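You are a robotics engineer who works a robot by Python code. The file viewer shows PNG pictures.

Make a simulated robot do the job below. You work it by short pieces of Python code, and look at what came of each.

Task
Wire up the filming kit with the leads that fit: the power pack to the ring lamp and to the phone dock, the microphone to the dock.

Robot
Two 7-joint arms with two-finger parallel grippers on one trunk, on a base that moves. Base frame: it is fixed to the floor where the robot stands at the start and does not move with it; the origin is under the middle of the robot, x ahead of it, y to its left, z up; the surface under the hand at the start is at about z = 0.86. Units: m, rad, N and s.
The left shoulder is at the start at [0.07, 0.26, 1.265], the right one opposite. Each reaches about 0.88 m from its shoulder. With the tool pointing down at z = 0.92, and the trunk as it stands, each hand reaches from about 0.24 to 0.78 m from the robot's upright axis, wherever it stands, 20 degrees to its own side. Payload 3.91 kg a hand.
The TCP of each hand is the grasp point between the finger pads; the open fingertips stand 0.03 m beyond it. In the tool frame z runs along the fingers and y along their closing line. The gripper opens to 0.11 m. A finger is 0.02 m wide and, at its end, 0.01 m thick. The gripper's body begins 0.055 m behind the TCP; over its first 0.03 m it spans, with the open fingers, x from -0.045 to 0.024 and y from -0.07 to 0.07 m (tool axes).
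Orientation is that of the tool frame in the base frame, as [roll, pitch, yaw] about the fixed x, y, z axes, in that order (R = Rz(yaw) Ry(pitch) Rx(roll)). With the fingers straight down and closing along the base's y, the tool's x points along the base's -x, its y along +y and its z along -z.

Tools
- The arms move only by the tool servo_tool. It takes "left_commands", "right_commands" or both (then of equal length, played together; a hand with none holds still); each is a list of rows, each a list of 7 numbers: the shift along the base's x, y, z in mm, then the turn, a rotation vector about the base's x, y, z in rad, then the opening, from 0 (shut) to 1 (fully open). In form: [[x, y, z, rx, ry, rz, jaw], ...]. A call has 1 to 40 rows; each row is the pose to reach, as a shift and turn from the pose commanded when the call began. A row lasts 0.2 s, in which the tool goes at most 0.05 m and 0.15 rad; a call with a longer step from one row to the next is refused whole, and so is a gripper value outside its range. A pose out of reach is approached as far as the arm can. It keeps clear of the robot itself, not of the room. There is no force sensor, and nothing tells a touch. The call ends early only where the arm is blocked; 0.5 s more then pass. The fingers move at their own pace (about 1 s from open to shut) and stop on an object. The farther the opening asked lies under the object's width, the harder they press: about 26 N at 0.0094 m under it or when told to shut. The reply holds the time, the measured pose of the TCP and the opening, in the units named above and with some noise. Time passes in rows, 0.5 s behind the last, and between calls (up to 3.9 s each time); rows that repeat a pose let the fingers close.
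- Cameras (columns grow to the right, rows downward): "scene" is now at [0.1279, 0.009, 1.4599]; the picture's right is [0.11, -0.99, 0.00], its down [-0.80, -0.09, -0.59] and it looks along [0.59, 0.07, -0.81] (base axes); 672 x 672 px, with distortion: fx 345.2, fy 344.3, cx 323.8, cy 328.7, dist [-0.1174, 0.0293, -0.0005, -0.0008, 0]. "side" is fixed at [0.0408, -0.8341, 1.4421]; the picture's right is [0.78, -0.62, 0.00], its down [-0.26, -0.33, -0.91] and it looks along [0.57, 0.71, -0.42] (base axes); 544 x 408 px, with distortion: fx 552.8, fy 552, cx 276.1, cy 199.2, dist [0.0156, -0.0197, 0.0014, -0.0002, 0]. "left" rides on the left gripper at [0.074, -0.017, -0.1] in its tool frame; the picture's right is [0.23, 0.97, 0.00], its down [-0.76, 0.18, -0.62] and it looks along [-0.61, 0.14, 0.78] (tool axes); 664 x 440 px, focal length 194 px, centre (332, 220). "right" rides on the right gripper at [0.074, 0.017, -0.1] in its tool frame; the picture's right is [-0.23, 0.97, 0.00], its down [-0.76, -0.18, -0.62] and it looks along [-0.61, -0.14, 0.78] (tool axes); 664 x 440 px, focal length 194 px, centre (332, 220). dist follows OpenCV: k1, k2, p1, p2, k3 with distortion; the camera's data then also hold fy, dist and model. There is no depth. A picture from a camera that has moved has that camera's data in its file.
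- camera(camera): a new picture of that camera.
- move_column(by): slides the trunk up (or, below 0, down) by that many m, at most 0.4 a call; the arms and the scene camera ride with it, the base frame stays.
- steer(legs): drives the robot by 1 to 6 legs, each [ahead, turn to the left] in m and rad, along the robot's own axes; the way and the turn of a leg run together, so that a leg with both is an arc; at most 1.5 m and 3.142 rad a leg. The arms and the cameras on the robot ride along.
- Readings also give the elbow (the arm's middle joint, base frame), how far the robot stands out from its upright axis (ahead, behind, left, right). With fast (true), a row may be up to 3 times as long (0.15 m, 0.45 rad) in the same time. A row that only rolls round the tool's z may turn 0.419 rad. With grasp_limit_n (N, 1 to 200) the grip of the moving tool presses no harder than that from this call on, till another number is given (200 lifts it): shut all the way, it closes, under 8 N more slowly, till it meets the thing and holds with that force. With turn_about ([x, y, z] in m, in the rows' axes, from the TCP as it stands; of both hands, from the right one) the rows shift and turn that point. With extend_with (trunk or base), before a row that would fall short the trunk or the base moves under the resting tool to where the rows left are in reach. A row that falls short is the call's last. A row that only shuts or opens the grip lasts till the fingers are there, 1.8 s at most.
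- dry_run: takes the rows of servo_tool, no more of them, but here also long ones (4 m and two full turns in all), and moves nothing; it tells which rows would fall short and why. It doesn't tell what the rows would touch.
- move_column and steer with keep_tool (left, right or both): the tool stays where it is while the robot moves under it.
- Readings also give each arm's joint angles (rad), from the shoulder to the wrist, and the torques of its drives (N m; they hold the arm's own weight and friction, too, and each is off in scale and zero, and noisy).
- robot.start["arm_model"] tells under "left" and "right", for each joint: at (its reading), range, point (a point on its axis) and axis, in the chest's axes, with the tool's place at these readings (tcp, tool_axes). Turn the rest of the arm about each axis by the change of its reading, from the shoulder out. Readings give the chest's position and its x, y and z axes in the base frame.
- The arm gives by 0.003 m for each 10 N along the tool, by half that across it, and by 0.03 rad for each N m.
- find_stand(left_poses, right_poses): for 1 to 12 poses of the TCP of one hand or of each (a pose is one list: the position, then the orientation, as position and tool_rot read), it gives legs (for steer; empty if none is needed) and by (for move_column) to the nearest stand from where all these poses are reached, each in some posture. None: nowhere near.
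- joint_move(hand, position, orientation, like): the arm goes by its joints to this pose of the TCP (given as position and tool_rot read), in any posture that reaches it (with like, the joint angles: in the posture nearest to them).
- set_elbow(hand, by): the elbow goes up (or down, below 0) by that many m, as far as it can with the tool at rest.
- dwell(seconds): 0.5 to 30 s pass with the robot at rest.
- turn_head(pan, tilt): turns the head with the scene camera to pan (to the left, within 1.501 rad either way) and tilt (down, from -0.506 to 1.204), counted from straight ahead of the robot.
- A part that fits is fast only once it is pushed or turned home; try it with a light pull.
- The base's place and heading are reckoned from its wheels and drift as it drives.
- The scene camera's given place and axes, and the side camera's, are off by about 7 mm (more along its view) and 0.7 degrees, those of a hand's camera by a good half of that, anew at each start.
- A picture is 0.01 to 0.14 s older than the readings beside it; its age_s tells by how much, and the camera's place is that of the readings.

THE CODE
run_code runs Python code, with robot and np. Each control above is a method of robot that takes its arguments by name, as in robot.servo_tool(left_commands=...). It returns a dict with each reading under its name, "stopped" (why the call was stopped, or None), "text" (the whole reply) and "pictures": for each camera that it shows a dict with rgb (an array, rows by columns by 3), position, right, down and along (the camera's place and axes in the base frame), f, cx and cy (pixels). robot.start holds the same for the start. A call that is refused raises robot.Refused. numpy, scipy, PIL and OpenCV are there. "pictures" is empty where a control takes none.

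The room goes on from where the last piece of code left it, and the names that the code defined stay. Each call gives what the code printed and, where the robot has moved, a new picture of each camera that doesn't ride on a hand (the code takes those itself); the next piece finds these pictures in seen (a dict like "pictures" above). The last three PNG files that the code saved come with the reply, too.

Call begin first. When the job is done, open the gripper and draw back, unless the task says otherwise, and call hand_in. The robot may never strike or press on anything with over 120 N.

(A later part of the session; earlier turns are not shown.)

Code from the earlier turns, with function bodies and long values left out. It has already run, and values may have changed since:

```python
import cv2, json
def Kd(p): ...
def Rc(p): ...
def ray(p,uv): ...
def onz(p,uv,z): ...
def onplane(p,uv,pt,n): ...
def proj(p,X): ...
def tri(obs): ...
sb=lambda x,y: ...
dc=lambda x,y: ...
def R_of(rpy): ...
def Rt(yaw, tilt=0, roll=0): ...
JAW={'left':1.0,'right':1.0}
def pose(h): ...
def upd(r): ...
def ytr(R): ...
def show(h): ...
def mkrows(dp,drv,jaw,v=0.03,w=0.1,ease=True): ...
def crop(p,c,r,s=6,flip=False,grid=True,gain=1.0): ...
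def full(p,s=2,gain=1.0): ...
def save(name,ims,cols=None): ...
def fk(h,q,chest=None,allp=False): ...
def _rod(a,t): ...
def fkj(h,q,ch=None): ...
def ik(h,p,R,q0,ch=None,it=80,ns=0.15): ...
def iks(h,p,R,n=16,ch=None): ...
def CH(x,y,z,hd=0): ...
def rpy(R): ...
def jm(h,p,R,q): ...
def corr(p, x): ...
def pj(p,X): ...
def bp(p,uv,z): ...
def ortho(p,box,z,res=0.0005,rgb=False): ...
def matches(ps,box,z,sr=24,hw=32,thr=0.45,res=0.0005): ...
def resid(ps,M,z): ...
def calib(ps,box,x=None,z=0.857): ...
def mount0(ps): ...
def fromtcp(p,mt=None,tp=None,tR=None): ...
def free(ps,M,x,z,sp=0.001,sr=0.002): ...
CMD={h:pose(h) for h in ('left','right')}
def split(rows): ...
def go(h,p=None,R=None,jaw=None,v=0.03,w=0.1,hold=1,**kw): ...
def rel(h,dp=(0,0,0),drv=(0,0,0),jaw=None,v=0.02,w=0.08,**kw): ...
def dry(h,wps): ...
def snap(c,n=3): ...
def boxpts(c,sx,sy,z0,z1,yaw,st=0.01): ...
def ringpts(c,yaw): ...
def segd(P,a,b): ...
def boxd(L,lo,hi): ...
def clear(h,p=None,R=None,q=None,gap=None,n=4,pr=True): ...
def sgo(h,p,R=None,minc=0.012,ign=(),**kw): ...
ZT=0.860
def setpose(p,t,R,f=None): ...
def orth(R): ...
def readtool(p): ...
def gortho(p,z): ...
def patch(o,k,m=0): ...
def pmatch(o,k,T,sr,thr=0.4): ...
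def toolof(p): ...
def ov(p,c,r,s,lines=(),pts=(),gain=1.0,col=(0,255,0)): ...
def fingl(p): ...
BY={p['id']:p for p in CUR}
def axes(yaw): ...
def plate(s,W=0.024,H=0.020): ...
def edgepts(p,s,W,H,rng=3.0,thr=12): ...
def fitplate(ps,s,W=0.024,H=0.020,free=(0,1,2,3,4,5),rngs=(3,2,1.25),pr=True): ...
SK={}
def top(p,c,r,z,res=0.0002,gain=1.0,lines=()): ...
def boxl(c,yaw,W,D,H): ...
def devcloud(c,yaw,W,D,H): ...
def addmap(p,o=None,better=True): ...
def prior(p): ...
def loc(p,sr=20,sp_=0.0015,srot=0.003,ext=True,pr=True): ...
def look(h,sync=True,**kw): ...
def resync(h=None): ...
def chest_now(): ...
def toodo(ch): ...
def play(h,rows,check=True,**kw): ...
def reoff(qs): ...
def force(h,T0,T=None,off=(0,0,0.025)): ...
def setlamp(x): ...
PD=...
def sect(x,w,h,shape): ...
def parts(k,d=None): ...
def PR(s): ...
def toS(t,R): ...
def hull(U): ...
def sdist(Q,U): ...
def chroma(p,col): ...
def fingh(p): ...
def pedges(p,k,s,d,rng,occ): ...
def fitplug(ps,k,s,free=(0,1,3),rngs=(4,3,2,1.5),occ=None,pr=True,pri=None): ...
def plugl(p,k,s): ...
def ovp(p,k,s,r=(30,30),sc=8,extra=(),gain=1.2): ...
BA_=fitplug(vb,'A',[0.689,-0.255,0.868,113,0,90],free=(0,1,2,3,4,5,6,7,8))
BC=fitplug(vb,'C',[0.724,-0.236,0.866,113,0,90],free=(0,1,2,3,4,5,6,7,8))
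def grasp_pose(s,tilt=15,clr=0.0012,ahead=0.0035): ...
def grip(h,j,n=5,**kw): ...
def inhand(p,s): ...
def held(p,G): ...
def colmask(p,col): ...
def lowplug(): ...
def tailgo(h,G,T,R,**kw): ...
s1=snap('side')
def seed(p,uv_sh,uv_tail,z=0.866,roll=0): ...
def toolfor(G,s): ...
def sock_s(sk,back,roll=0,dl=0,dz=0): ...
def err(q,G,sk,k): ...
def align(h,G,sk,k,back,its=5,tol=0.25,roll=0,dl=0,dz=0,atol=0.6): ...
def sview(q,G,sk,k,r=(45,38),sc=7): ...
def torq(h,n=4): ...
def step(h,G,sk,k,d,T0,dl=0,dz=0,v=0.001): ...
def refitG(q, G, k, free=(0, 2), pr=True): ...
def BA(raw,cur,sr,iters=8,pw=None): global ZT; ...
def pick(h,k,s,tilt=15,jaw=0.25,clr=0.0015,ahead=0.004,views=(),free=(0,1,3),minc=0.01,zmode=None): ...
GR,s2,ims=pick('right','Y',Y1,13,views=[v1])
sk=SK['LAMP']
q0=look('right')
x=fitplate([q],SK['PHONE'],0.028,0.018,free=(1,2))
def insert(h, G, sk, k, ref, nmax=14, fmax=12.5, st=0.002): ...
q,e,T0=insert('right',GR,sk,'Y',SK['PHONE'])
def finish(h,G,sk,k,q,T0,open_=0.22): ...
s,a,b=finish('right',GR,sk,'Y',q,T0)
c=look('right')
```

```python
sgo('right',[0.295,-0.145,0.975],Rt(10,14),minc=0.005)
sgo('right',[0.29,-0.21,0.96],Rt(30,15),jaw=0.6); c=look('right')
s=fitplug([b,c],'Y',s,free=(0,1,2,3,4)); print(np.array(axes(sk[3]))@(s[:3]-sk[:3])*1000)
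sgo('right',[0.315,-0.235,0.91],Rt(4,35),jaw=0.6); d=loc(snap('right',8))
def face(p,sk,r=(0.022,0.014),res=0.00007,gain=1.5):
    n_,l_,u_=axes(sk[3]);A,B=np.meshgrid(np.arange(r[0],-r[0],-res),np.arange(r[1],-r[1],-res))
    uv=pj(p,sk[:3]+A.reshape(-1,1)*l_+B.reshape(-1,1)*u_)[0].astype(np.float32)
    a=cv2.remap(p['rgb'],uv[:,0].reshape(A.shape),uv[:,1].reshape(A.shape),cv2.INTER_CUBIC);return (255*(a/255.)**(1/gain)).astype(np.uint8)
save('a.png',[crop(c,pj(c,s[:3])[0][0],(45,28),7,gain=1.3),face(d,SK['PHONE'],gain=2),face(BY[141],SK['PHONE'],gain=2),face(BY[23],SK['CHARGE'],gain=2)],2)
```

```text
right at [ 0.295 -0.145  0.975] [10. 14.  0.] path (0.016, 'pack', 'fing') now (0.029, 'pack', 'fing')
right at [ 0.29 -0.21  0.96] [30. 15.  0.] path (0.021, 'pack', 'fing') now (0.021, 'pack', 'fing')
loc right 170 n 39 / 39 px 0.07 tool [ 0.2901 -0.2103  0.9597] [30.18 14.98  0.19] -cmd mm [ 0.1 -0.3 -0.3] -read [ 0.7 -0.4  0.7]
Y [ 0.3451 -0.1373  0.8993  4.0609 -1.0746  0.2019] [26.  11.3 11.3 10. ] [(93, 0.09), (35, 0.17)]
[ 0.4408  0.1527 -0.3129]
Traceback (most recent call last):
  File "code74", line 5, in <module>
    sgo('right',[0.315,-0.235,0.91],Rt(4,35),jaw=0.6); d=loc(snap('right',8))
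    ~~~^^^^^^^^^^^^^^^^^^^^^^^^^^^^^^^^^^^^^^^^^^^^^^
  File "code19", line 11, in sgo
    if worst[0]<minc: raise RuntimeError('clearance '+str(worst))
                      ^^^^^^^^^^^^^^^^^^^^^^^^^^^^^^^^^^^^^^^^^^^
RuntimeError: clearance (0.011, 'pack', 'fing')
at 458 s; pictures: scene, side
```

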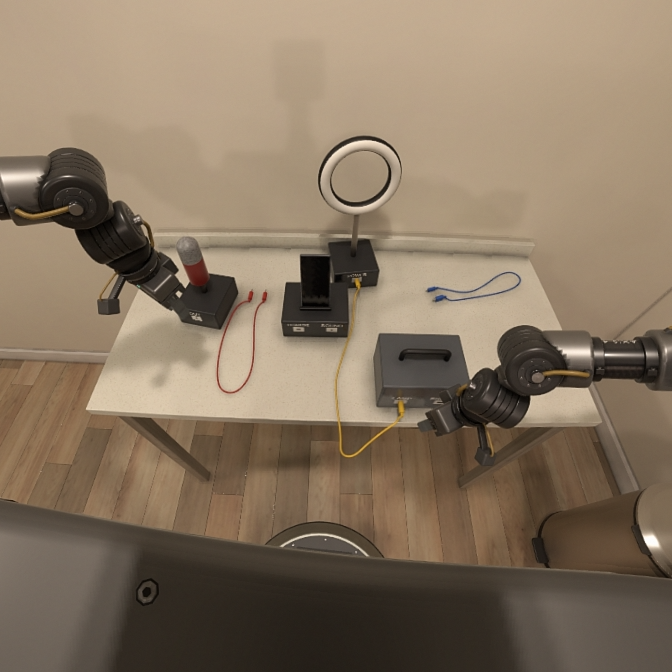

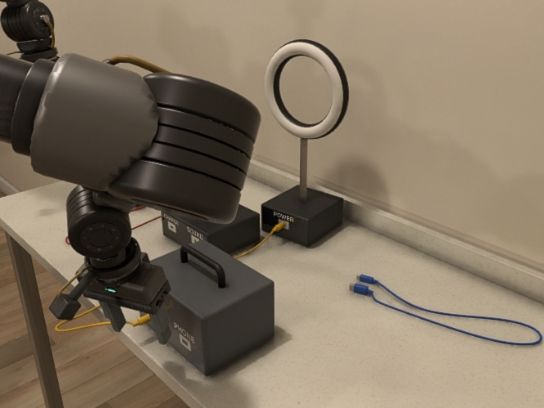

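```python
sgo('right',[0.308,-0.24,0.925],Rt(4,30),jaw=0.55); d=loc(snap('right',8))
def face(p,sk,r=(0.022,0.014),res=0.00007,gain=1.5):
    n_,l_,u_=axes(sk[3]);A,B=np.meshgrid(np.arange(r[0],-r[0],-res),np.arange(r[1],-r[1],-res))
    uv=pj(p,sk[:3]+A.reshape(-1,1)*l_+B.reshape(-1,1)*u_)[0].astype(np.float32)
    a=cv2.remap(p['rgb'],uv[:,0].reshape(A.shape),uv[:,1].reshape(A.shape),cv2.INTER_CUBIC);return (255*(a/255.)**(1/gain)).astype(np.uint8)
SK['PHONE']=fitplate([d,BY[141],BY[140],BY[139],c],SK['PHONE'],0.028,0.018,free=(0,1,2,3))
save('a.png',[crop(c,pj(c,s[:3])[0][0],(45,28),7,gain=1.3),face(d,SK['PHONE'],gain=2),face(BY[141],SK['PHONE'],gain=2),face(BY[23],SK['CHARGE'],gain=2)],2)
```

```text
right at [ 0.308 -0.24   0.925] [ 4. 30.  0.] path (0.019, 'pack', 'fing') now (0.019, 'pack', 'fing')
loc right 171 n 21 / 21 px 0.06 tool [ 0.3085 -0.2405  0.925 ] [ 3.76 29.82 -0.06] -cmd mm [ 0.5 -0.5  0. ] -read [0.1 0.  0.3]
[ 0.3515 -0.2275  0.8995  4.1292  0.028   0.018 ] [(67, 0.16), (52, 0.14), (53, 0.22), (45, 0.17), (33, 0.11)]
at 461 s; pictures: scene, side, a.png
```

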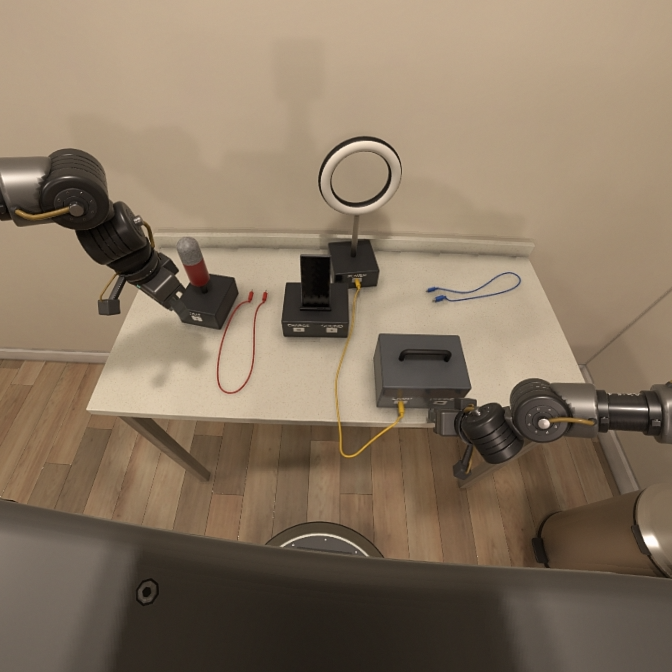

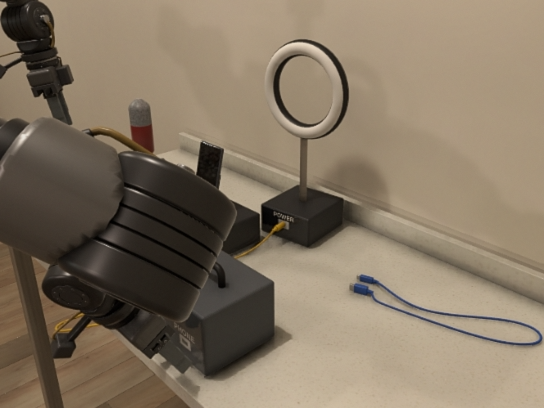

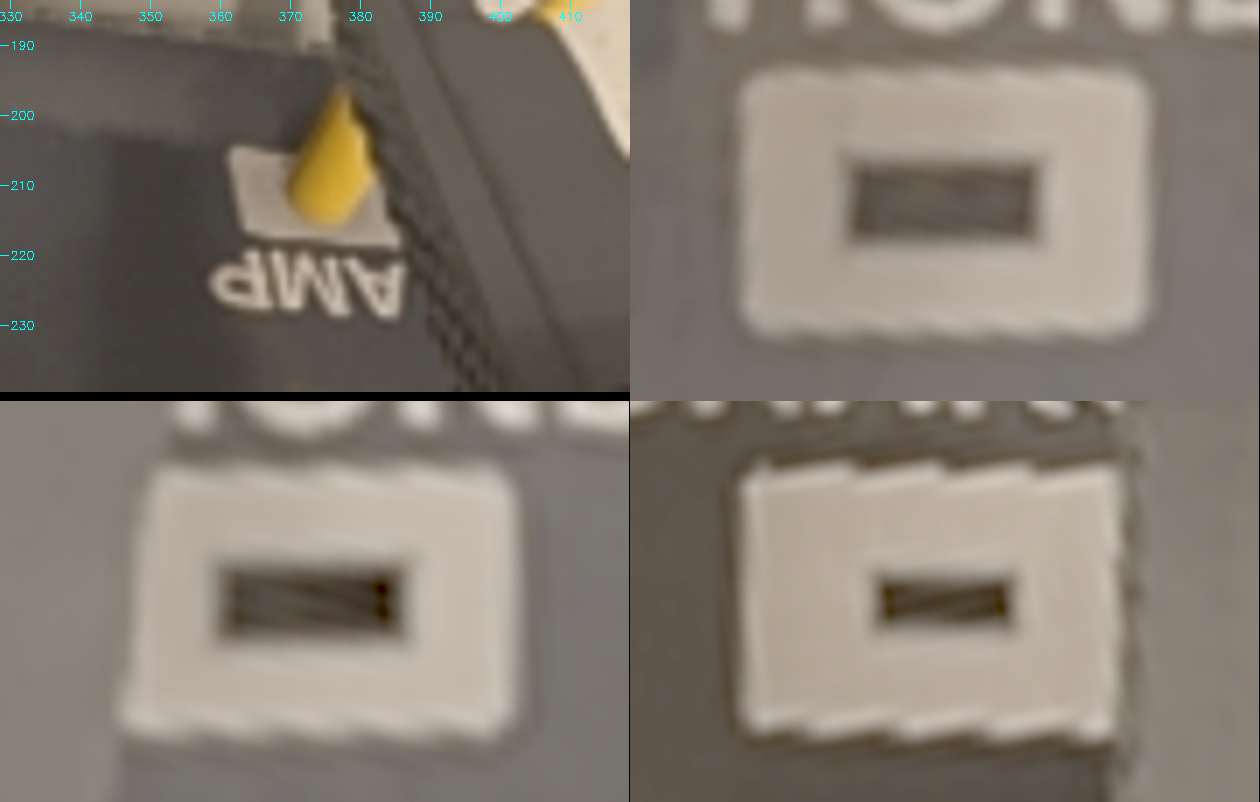

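```python
def drive(d,turn=0.0,**kw):
    r=upd(robot.steer(legs=[[d,turn]],**kw)); print(r['robot x, y, heading'],r['chest position']); resync()
    qs=[look(h,sr=30,sp_=0.01,srot=0.01) for h in('left','right')];qs=[q for q in qs if q['n']>8]
    if qs: reoff(qs)
    clear('left');clear('right')
sgo('right',[0.28,-0.28,0.98],Rt(15,15),jaw=0.0)
sgo('right',[0.36,-0.38,1.08],Rt(30,5))
sgo('left',[0.30,0.25,1.10],Rt(-45,5))
drive(0.16)
sgo('right',[0.66,-0.17,1.02],Rt(5,15)); look('right')
sgo('right',[0.69,-0.16,0.915],Rt(-5,30)); a=loc(snap('right',8)); CMD['right']=a['T']
save('a.png',[crop(a,pj(a,[0.70,-0.245,0.868])[0][0],(70,45),9,gain=1.3)])
```

```text
right at [ 0.28 -0.28  0.98] [15. 15.  0.] path (0.03, 'pack', 'fing') now (0.055, 'pack', 'fing')
right at [ 0.36 -0.38  1.08] [30.  5.  0.] path (0.045, 'pack', 'fing') now (0.116, 'pack', 'fing')
left at [0.3  0.25 1.1 ] [-45.   5.   0.] path (0.128, 'mic', 'body') now (0.218, 'mic', 'body')
[0.0408, 0.0045, 0.002] [0.0443, -0.0009, 1.4259]
loc left 172 n 125 / 126 px 0.05 tool [0.4631 0.2492 1.0997] [-45.19   5.01  -0.47] -cmd mm [1.6 0.2 0.8] -read [1.6 0.2 0.7]
loc right 173 n 132 / 134 px 0.04 tool [ 0.5239 -0.3799  1.0792] [29.89  5.04  0.25] -cmd mm [ 1.1 -0.7 -0.2] -read [ 0.8 -1.1 -0.7]
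offs [0.0011 0.0004 0.    ] -0.18394265567552043
clear left [(0.092, 'mic', 'body'), (0.154, 'micbase', 'fing'), (0.164, 'phone', 'body'), (0.167, 'dock', 'fing')]
clear right [(0.127, 'pack', 'fing'), (0.153, 'handle', 'body'), (0.326, 'ring', 'body'), (0.331, 'wall', 'body')]
right at [ 0.66 -0.17  1.02] [ 5. 15.  0.] path (0.091, 'pack', 'fing') now (0.099, 'ring', 'body')
loc right 174 n 125 / 125 px 0.05 tool [ 0.6575 -0.1695  1.0215] [ 4.78 14.92 -0.21] -cmd mm [-2.5  0.5  1.5] -read [-0.9 -0.5  0.3]
right at [ 0.69  -0.16   0.915] [-5. 30.  0.] path (0.051, 'pack', 'cam') now (0.051, 'pack', 'cam')
loc right 175 n 60 / 63 px 0.09 tool [ 0.6894 -0.1596  0.9144] [-4.91 30.06  0.11] -cmd mm [-0.6  0.4 -0.6] -read [-0.2 -0.7 -0.2]
at 474 s; pictures: scene, side, a.png
```

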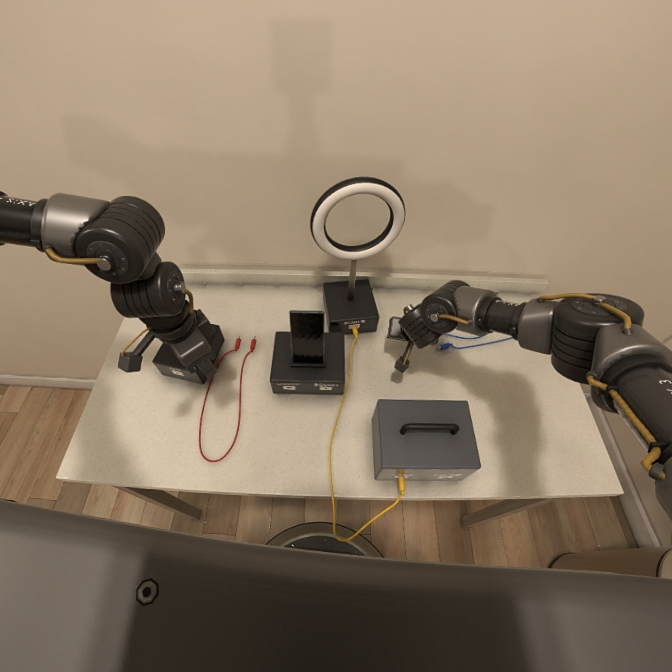

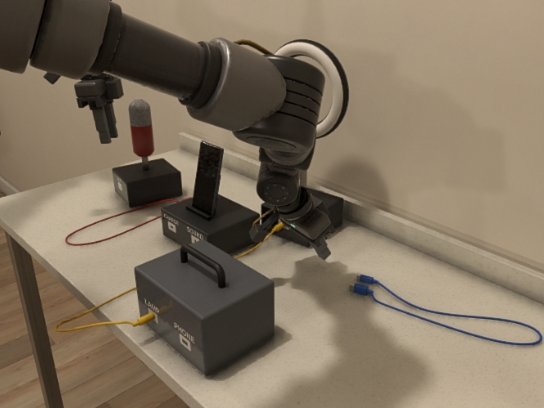

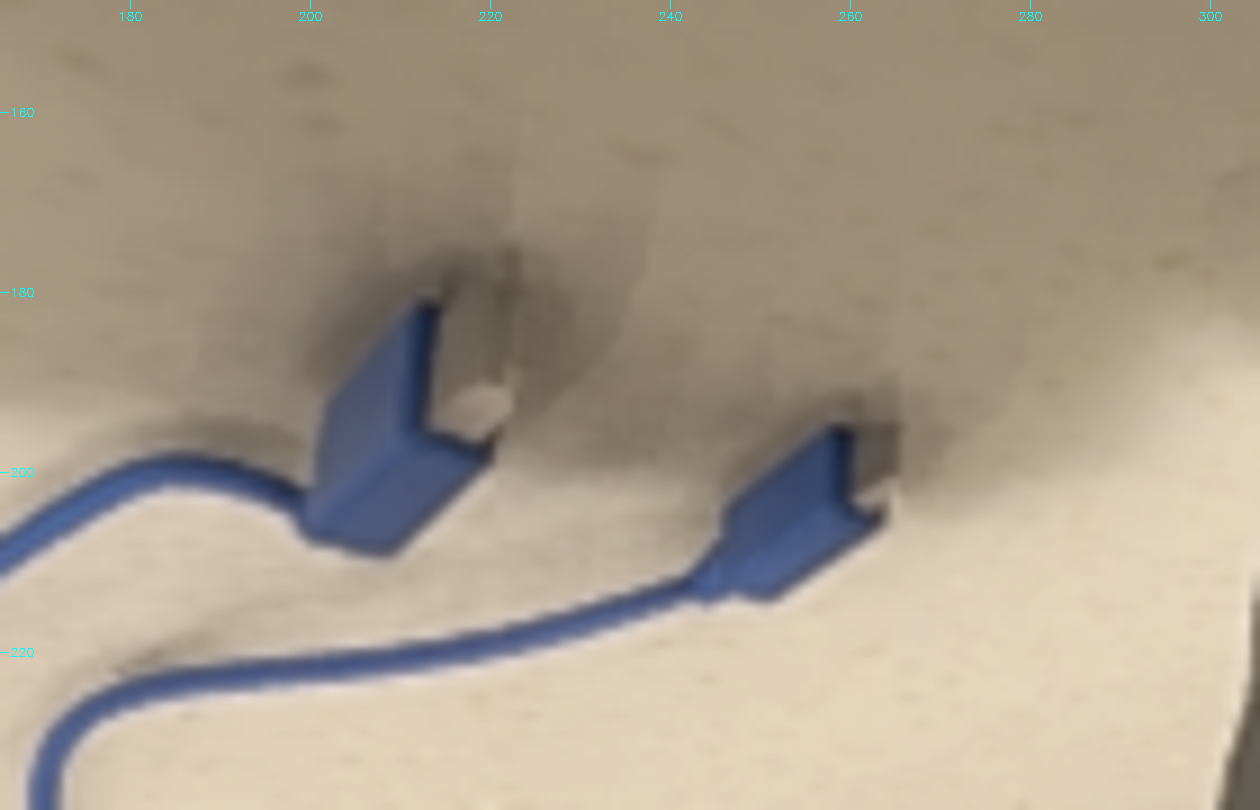

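```python
vb=[BY[i] for i in(2,3,4,9,10)]+[a]
BA_=fitplug(vb,'A',BA_,free=(0,1,2,3,4,5,6,7,8));BC=fitplug(vb,'C',BC,free=(0,1,2,3,4,5,6,7,8))
PD['A']['d']=[0.0242,0.016,0.009,0.010];PD['C']['d']=[0.0242,0.011,0.0085,0.010]
sgo('right',[0.66,-0.19,0.98],Rt(30,15))
def tip_over(h,k,s,side,w,hgt,gap=0.05,dry_=False):
    # side=+1: the plug falls to its left
    n_,l_,u_=axes(s[3]);cen=np.array(s[:3])-n_*0.012;cen[2]=ZT+hgt*0.68+0.03
    p0=cen+side*l_*(gap/2-w/2-0.002);R=Rt(s[3],0)
    sgo(h,p0+[0,0,0.03],R,jaw=gap/0.11);a=look(h)
    go(h,p0+[0,0,0.008],R,v=0.008);b=look(h);s=fitplug([a,b],k,s,free=(0,1,3))
    n_,l_,u_=axes(s[3]);cen=np.array(s[:3])-n_*0.012;cen[2]=ZT+hgt*0.68+0.03;p0=cen+side*l_*(gap/2-w/2-0.002)
    go(h,p0,R,v=0.004);c=look(h,sync=False)
    rows=[[*((side*l_*x+u_*min(x,hgt*0.6)*0.55)*1000),0,0,0,JAW[h]] for x in np.arange(0.002,hgt+0.0021,0.002)]
    play(h,rows+[rows[-1]]);d=look(h)
    rel(h,[0,0,0.03],v=0.01);e=look(h)
    return s,[c,d,e]
s,vs=tip_over('right','A',BA_,+1,0.009,0.016)
save('a.png',[ovp(z,'A',s,(50,40),5) for z in vs])
```

```text
A [  0.6895  -0.2555   0.868  113.907   -1.8871  89.8694] [24.7 15.4  8.9 10. ] [(165, 0.15), (108, 0.19), (96, 0.2), (115, 0.19), (131, 0.14), (51, 0.68)]
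C [  0.725   -0.2367   0.8659 113.2835  -2.0097  97.8257] [24.4  9.1  8.8 10. ] [(139, 0.09), (90, 0.19), (73, 0.27), (114, 0.14), (124, 0.17), (43, 0.61)]
right at [ 0.66 -0.19  0.98] [30. 15.  0.] path (0.046, 'pack', 'cam') now (0.086, 'pack', 'cam')
right at [ 0.6774 -0.2739  0.9304] [113.91  -0.     0.  ] path (0.088, 'pack', 'cam') now (0.099, 'pack', 'body')
loc right 176 n 127 / 128 px 0.08 tool [ 0.6789 -0.2733  0.9304] [114.05   0.02   0.05] -cmd mm [ 1.4  0.6 -0. ] -read [-0.2  0.1 -0.2]
loc right 177 n 118 / 120 px 0.08 tool [ 0.6775 -0.2748  0.9089] [114.    -0.01   0.06] -cmd mm [ 0.1 -0.9  0.5] -read [-0.1  0.5 -0.3]
A [  0.6901  -0.256    0.868  113.0215  -1.8871  89.8694] [24.2 16.   9.  10. ] [(92, 0.64), (97, 0.3)]
loc right 178 n 111 / 113 px 0.08 tool [ 0.678  -0.2735  0.9003] [114.    -0.03   0.03] -cmd mm [ 0.3  0.8 -0.2] -read [ 0.2  0.3 -1.1]
loc right 179 n 119 / 121 px 0.08 tool [ 0.6614 -0.2813  0.9052] [113.99  -0.08  -0.01] -cmd mm [ 0.2  0.  -0.5] -read [-0.   0.2 -0.5]
loc right 180 n 141 / 143 px 0.09 tool [ 0.6612 -0.2808  0.9348] [114.02  -0.04   0.02] -cmd mm [-0.2  0.6 -0.5] -read [ 0.9  0.5 -0.1]
at 488 s; pictures: scene, side, a.png
```

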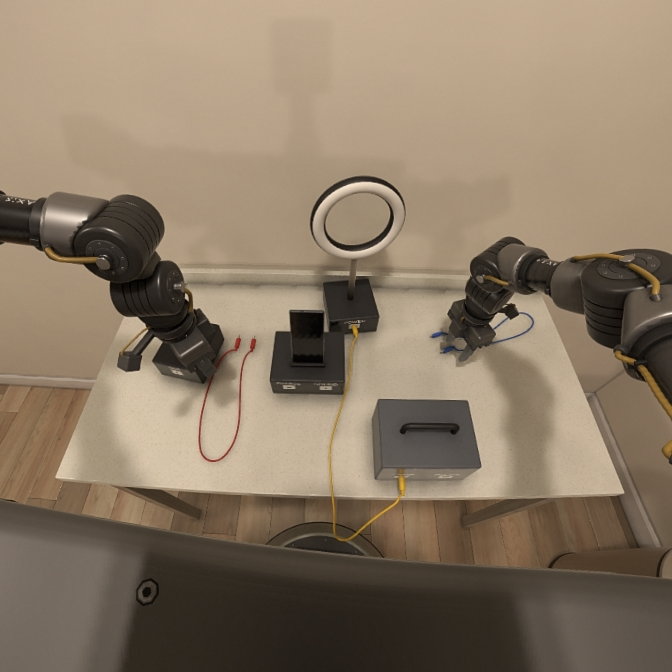

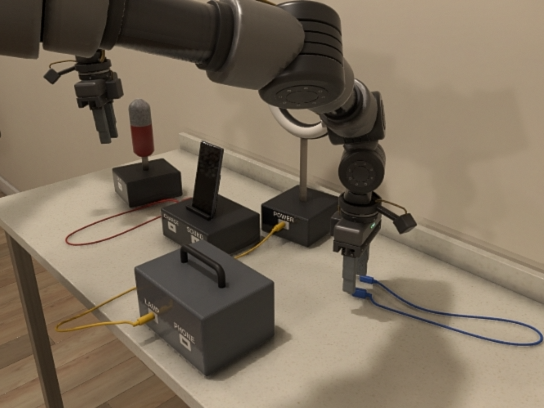

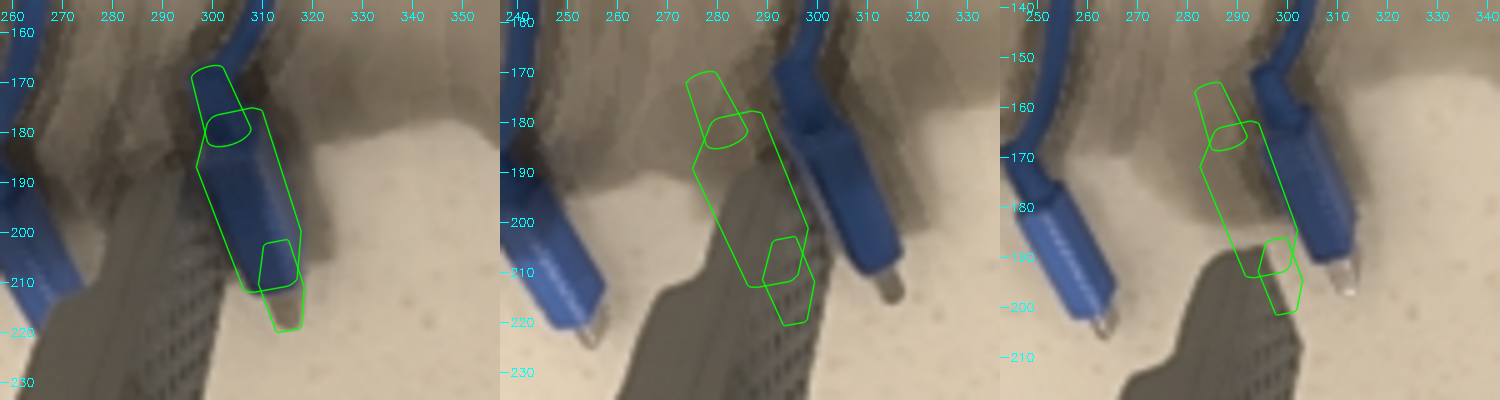

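```python
e=vs[-1]
BA_=fitplug([e],'A',seed(e,(309,187),(295,154),0.868,90),free=(0,1,3))
sgo('right',[0.69,-0.31,0.96],Rt(95,0)); a=look('right')
BA_=fitplug([e,a],'A',BA_,free=(0,1,2,3,5))
save('a.png',[top(a,(0.71,-0.31),0.09,0.864,0.00025),top(e,(0.71,-0.31),0.09,0.864,0.00025)])
```

```text
A [  0.6789  -0.2618   0.868  117.3611   0.      90.    ] [24.2 16.   9.  10. ] [(96, 0.19)]
right at [ 0.69 -0.31  0.96] [95. -0.  0.] path (0.104, 'pack', 'body') now (0.126, 'pack', 'body')
loc right 181 n 147 / 148 px 0.07 tool [ 0.6902 -0.3106  0.9593] [94.82  0.29  0.07] -cmd mm [ 0.2 -0.6 -0.7] -read [-0. -1.  0.]
A [  0.679   -0.2594   0.8638 117.2646   0.      84.1418] [24.2 16.   9.  10. ] [(94, 0.59), (71, 0.67)]
at 489 s; pictures: scene, side, a.png
```

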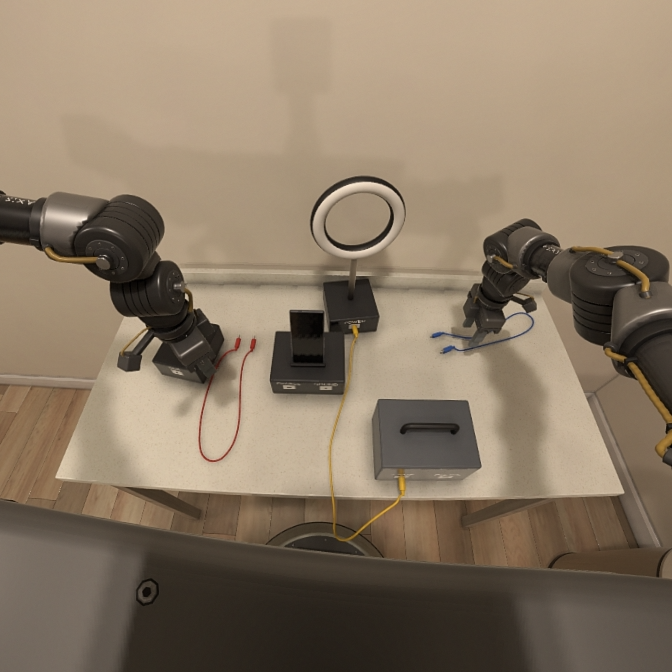

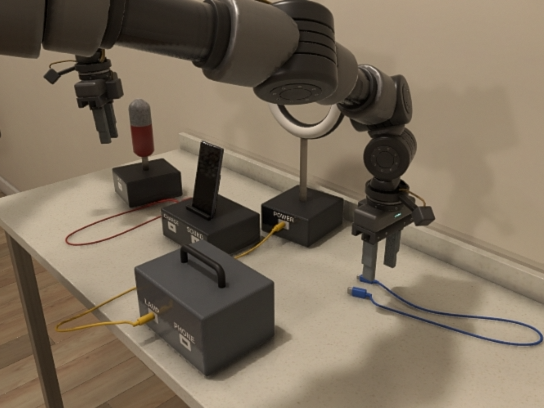

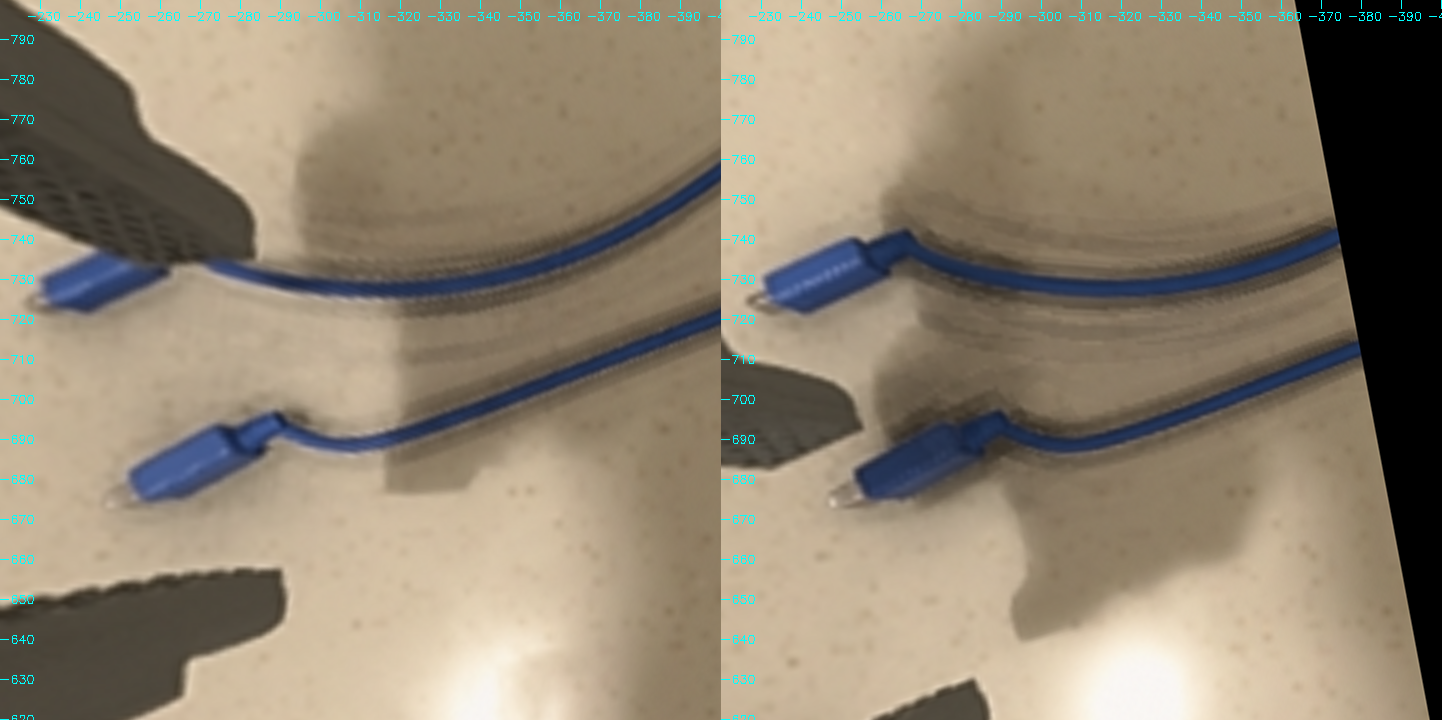

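```python
Pg=np.array([0.695,-0.333,ZT+0.0305]);R=Rt(112,0)
sgo('right',Pg+[0,0,0.025],R,jaw=0.15); look('right')
go('right',Pg+[0,0,0.005],R,v=0.006); look('right')
go('right',Pg,R,v=0.003); a=look('right',sync=False)
grip('right',0.006); b=look('right',sync=False)
rel('right',[-0.005,0.0,0.03],v=0.006); c=look('right')
rel('right',[-0.01,0.0,0.05],v=0.008); d=look('right'); s1=snap('side')
save('a.png',[crop(z,(335,200),(50,45),5,gain=1.3) for z in(a,b,c,d)]+[crop(s1,(365,270),(50,45),5)],3)
```

```text
right at [ 0.695 -0.333  0.915] [112.  -0.   0.] path (0.122, 'pack', 'body') now (0.127, 'pack', 'body')
loc right 182 n 145 / 147 px 0.07 tool [ 0.6945 -0.3321  0.9162] [111.97  -0.06  -0.3 ] -cmd mm [-0.5  0.9  1.2] -read [0.5 0.6 0.2]
Traceback (most recent call last):
  File "code79", line 4, in <module>
    go('right',Pg+[0,0,0.005],R,v=0.006); look('right')
    ~~^^^^^^^^^^^^^^^^^^^^^^^^^^^^^^^^^^
  File "code16", line 25, in go
    return play(h,rows+[rows[-1]]*hold,**kw)
  File "code27", line 44, in play
    if 'every row is in reach' not in t: raise RuntimeError('dry: '+t)
                                         ^^^^^^^^^^^^^^^^^^^^^^^^^^^^^
RuntimeError: dry: right hand would fall short: row 5, 6, 7 (row 5: joint 3 at its end (1 is at the shoulder); short by 0.005 m and 0.0 rad; another posture of the arm reaches the last pose; with extend_with the robot looks for a place from which the rows are in reach)
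at 491 s; pictures: scene, side
```

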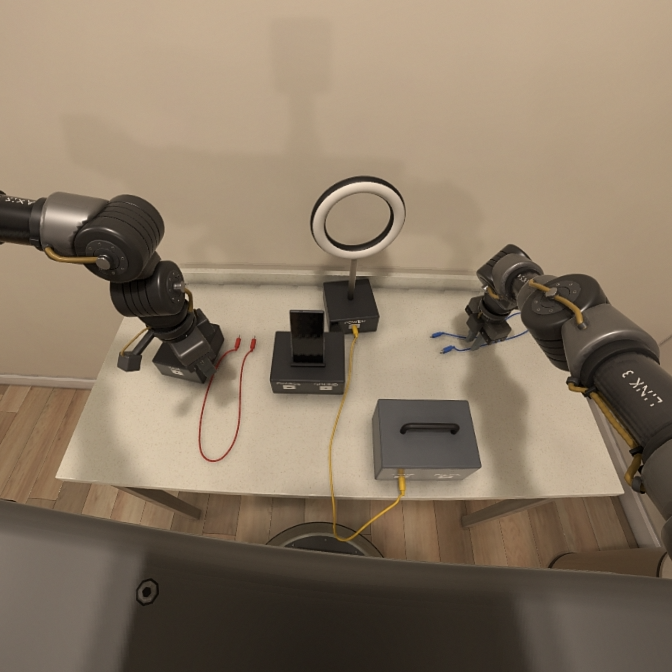

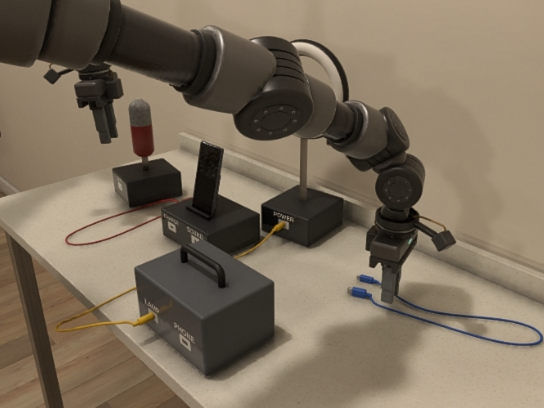

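```python
rel('right',[0,0,0.02])
r=upd(robot.move_column(by=-0.08,keep_tool='both')); print(r['chest position']); resync(); look('left'); look('right'); show('left'); show('right'); clear('left')
go('right',Pg+[0,0,0.005],R,v=0.008); look('right')
go('right',Pg,R,v=0.003); a=look('right',sync=False)
grip('right',0.006); b=look('right',sync=False)
rel('right',[-0.005,0.0,0.03],v=0.006); c=look('right')
rel('right',[-0.01,0.0,0.05],v=0.008); d=look('right'); s1=snap('side')
save('a.png',[crop(z,(335,200),(50,45),5,gain=1.3) for z in(a,b,c,d)]+[crop(s1,(365,270),(50,45),5)],3)
```

```text
[0.0427, -0.0009, 1.349]
loc left 183 n 130 / 131 px 0.05 tool [0.4608 0.2492 1.101 ] [-45.17   5.12  -0.38] -cmd mm [ 0.6 -0.1  1.2] -read [ 0.3 -0.3  0.4]
loc right 184 n 158 / 159 px 0.09 tool [ 0.6955 -0.3322  0.9367] [111.85  -0.06  -0.33] -cmd mm [-0.6 -0.3 -1. ] -read [-0.5  0.  -0.7]
left [0.4583 0.2504 1.0998] ytr [-44.94   5.1   -0.43] gap 0.0273 q [1.847, 0.735, -1.897, 2.304, -1.264, 0.003, 2.33] elb [0.4012, 0.4924, 1.4197]
right [ 0.6961 -0.33    0.9377] ytr [111.99  -0.11  -0.32] gap 0.0161 q [1.466, 0.347, -2.1, 0.785, -1.079, 0.311, 0.162] elb [0.4774, -0.361, 1.295]
clear left [(0.095, 'mic', 'body'), (0.156, 'micbase', 'fing'), (0.167, 'phone', 'body'), (0.168, 'dock', 'fing')]
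loc right 185 n 118 / 121 px 0.07 tool [ 0.6954 -0.3322  0.8942] [111.93   0.1    0.27] -cmd mm [ 0.4  0.8 -0.8] -read [-0.2  0.7 -0.4]
loc right 186 n 117 / 118 px 0.07 tool [ 0.6955 -0.3332  0.8906] [111.9   -0.08  -0.27] -cmd mm [ 0.5 -0.2  0.5] -read [-0.2  0.3 -0.3]
right gap 0.0026
loc right 187 n 116 / 119 px 0.08 tool [ 0.6948 -0.3331  0.8904] [111.9   -0.09  -0.24] -cmd mm [-0.2 -0.1  0.3] -read [-0.3  0.3 -0.5]
loc right 188 n 151 / 152 px 0.07 tool [ 0.6897 -0.3333  0.92  ] [111.88  -0.09  -0.24] -cmd mm [-0.3 -0.3 -0.1] -read [-0.4  0.5 -1.1]
loc right 189 n 183 / 184 px 0.08 tool [ 0.6799 -0.3328  0.9704] [111.89  -0.06  -0.27] -cmd mm [0.2 0.5 0.4] -read [-0.4  0.3  0.2]
at 503 s; pictures: scene, side, a.png
```

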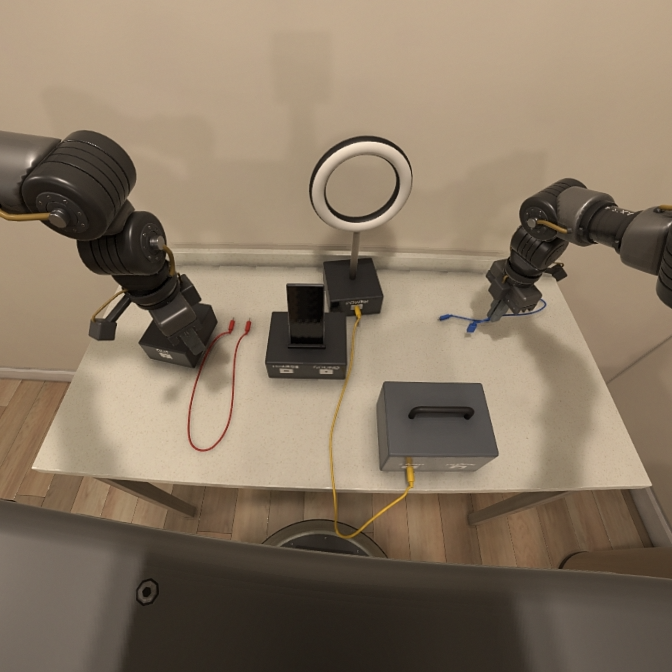

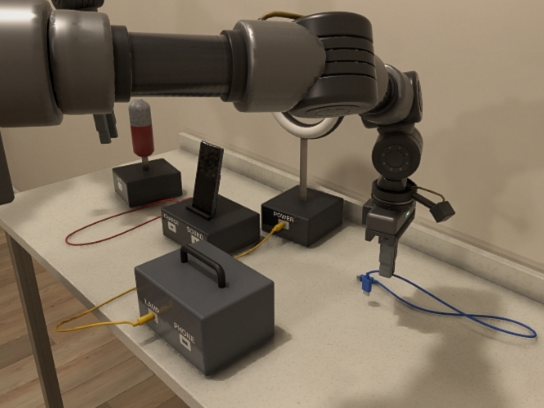

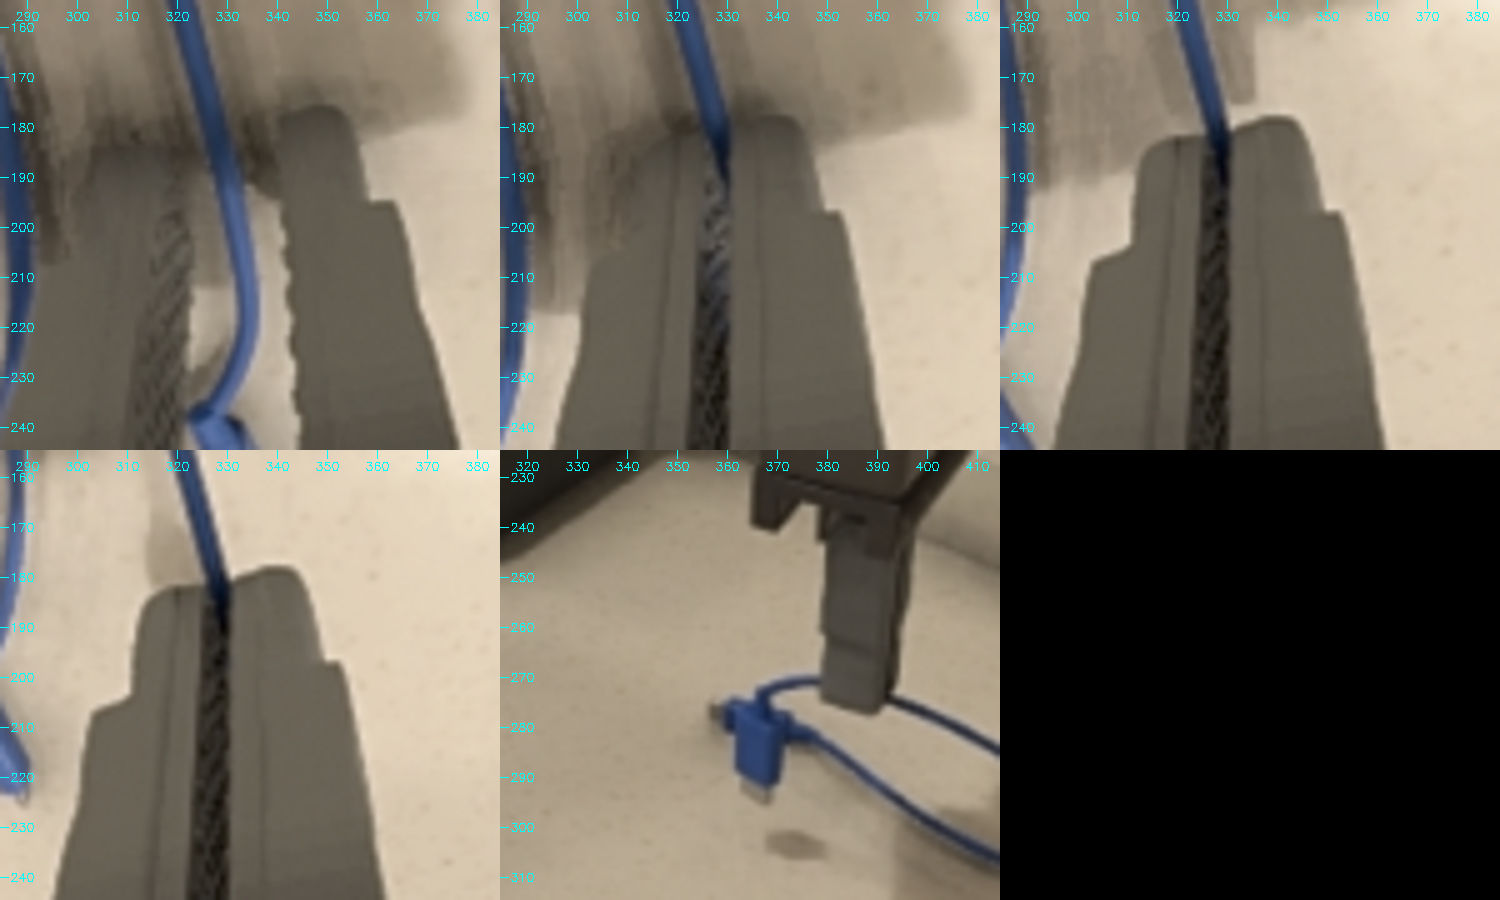

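```python
def laydown(h,hd,path,sub=3):
    d=axes(hd)[0];rows=[];prev=np.zeros(2)
    for q in path:
        q=np.array(q,float);n=int(np.ceil(np.linalg.norm(q-prev)/4))
        for t in np.arange(1,n+1)/n:
            a=prev+(q-prev)*t;rows.append([d[0]*a[0],d[1]*a[0],a[1],0,0,0,JAW[h]])
        prev=q
    return play(h,rows+[rows[-1]])
laydown('right',203,[(0,-20),(10,-29),(22,-36)]); s1=snap('side')
laydown('right',203,[(12,-9),(22,-21),(28,-38)]); s2=snap('side'); a=look('right')
save('a.png',[crop(z,(350,290),(40,35),7) for z in(s1,s2)])
```

```text
loc right 193 n 118 / 119 px 0.07 tool [ 0.6339 -0.3525  0.8964] [111.92  -0.08  -0.21] -cmd mm [-0.  -0.1  0.1] -read [-0.2  0.1 -0.2]
at 509 s; pictures: scene, side, a.png
```

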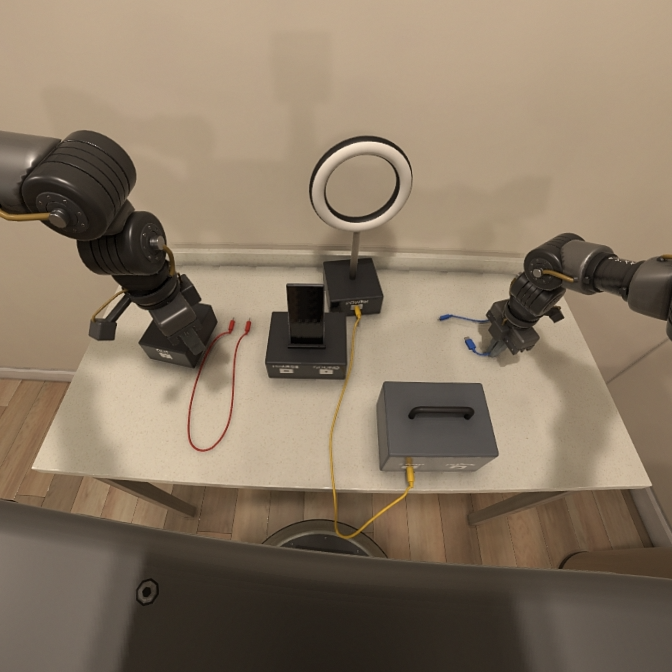

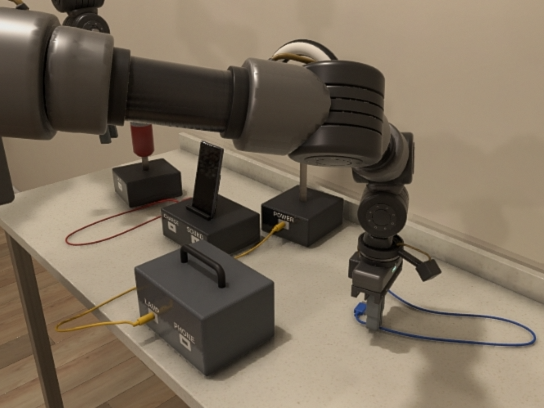

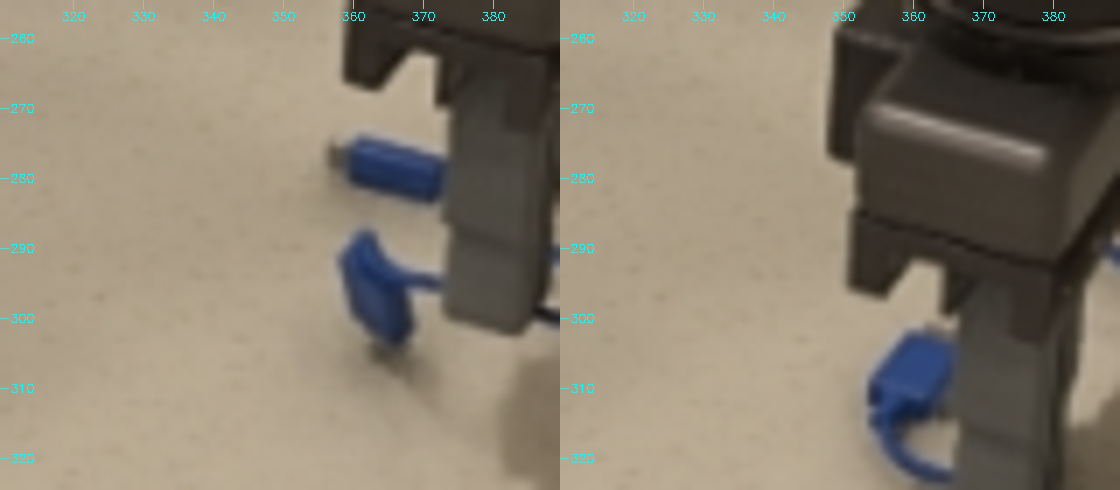

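```python
grip('right',0.12,4); rel('right',[0,0,0.06],v=0.012); a=look('right')
sgo('right',[0.655,-0.30,0.95],Rt(20,10),jaw=0.4); b=look('right')
save('a.png',[crop(a,(332,140),(332,140),2),crop(b,(332,140),(332,140),2)],1); save('b.png',top(b,(0.68,-0.29),0.06,0.865,0.0002))
```

```text
right gap 0.0136
loc right 194 n 183 / 184 px 0.07 tool [ 0.6341 -0.353   0.9558] [111.87  -0.06  -0.26] -cmd mm [ 0.3 -0.6 -0.6] -read [-0.7  0.1 -0.6]
right at [ 0.655 -0.3    0.95 ] [20. 10.  0.] path (0.079, 'pack', 'cam') now (0.079, 'pack', 'cam')
loc right 195 n 150 / 151 px 0.06 tool [ 0.6545 -0.3001  0.9505] [20.46  9.84  0.31] -cmd mm [-0.5 -0.1  0.5] -read [-0.1 -1.4 -0.4]
at 518 s; pictures: scene, side, a.png, b.png
```

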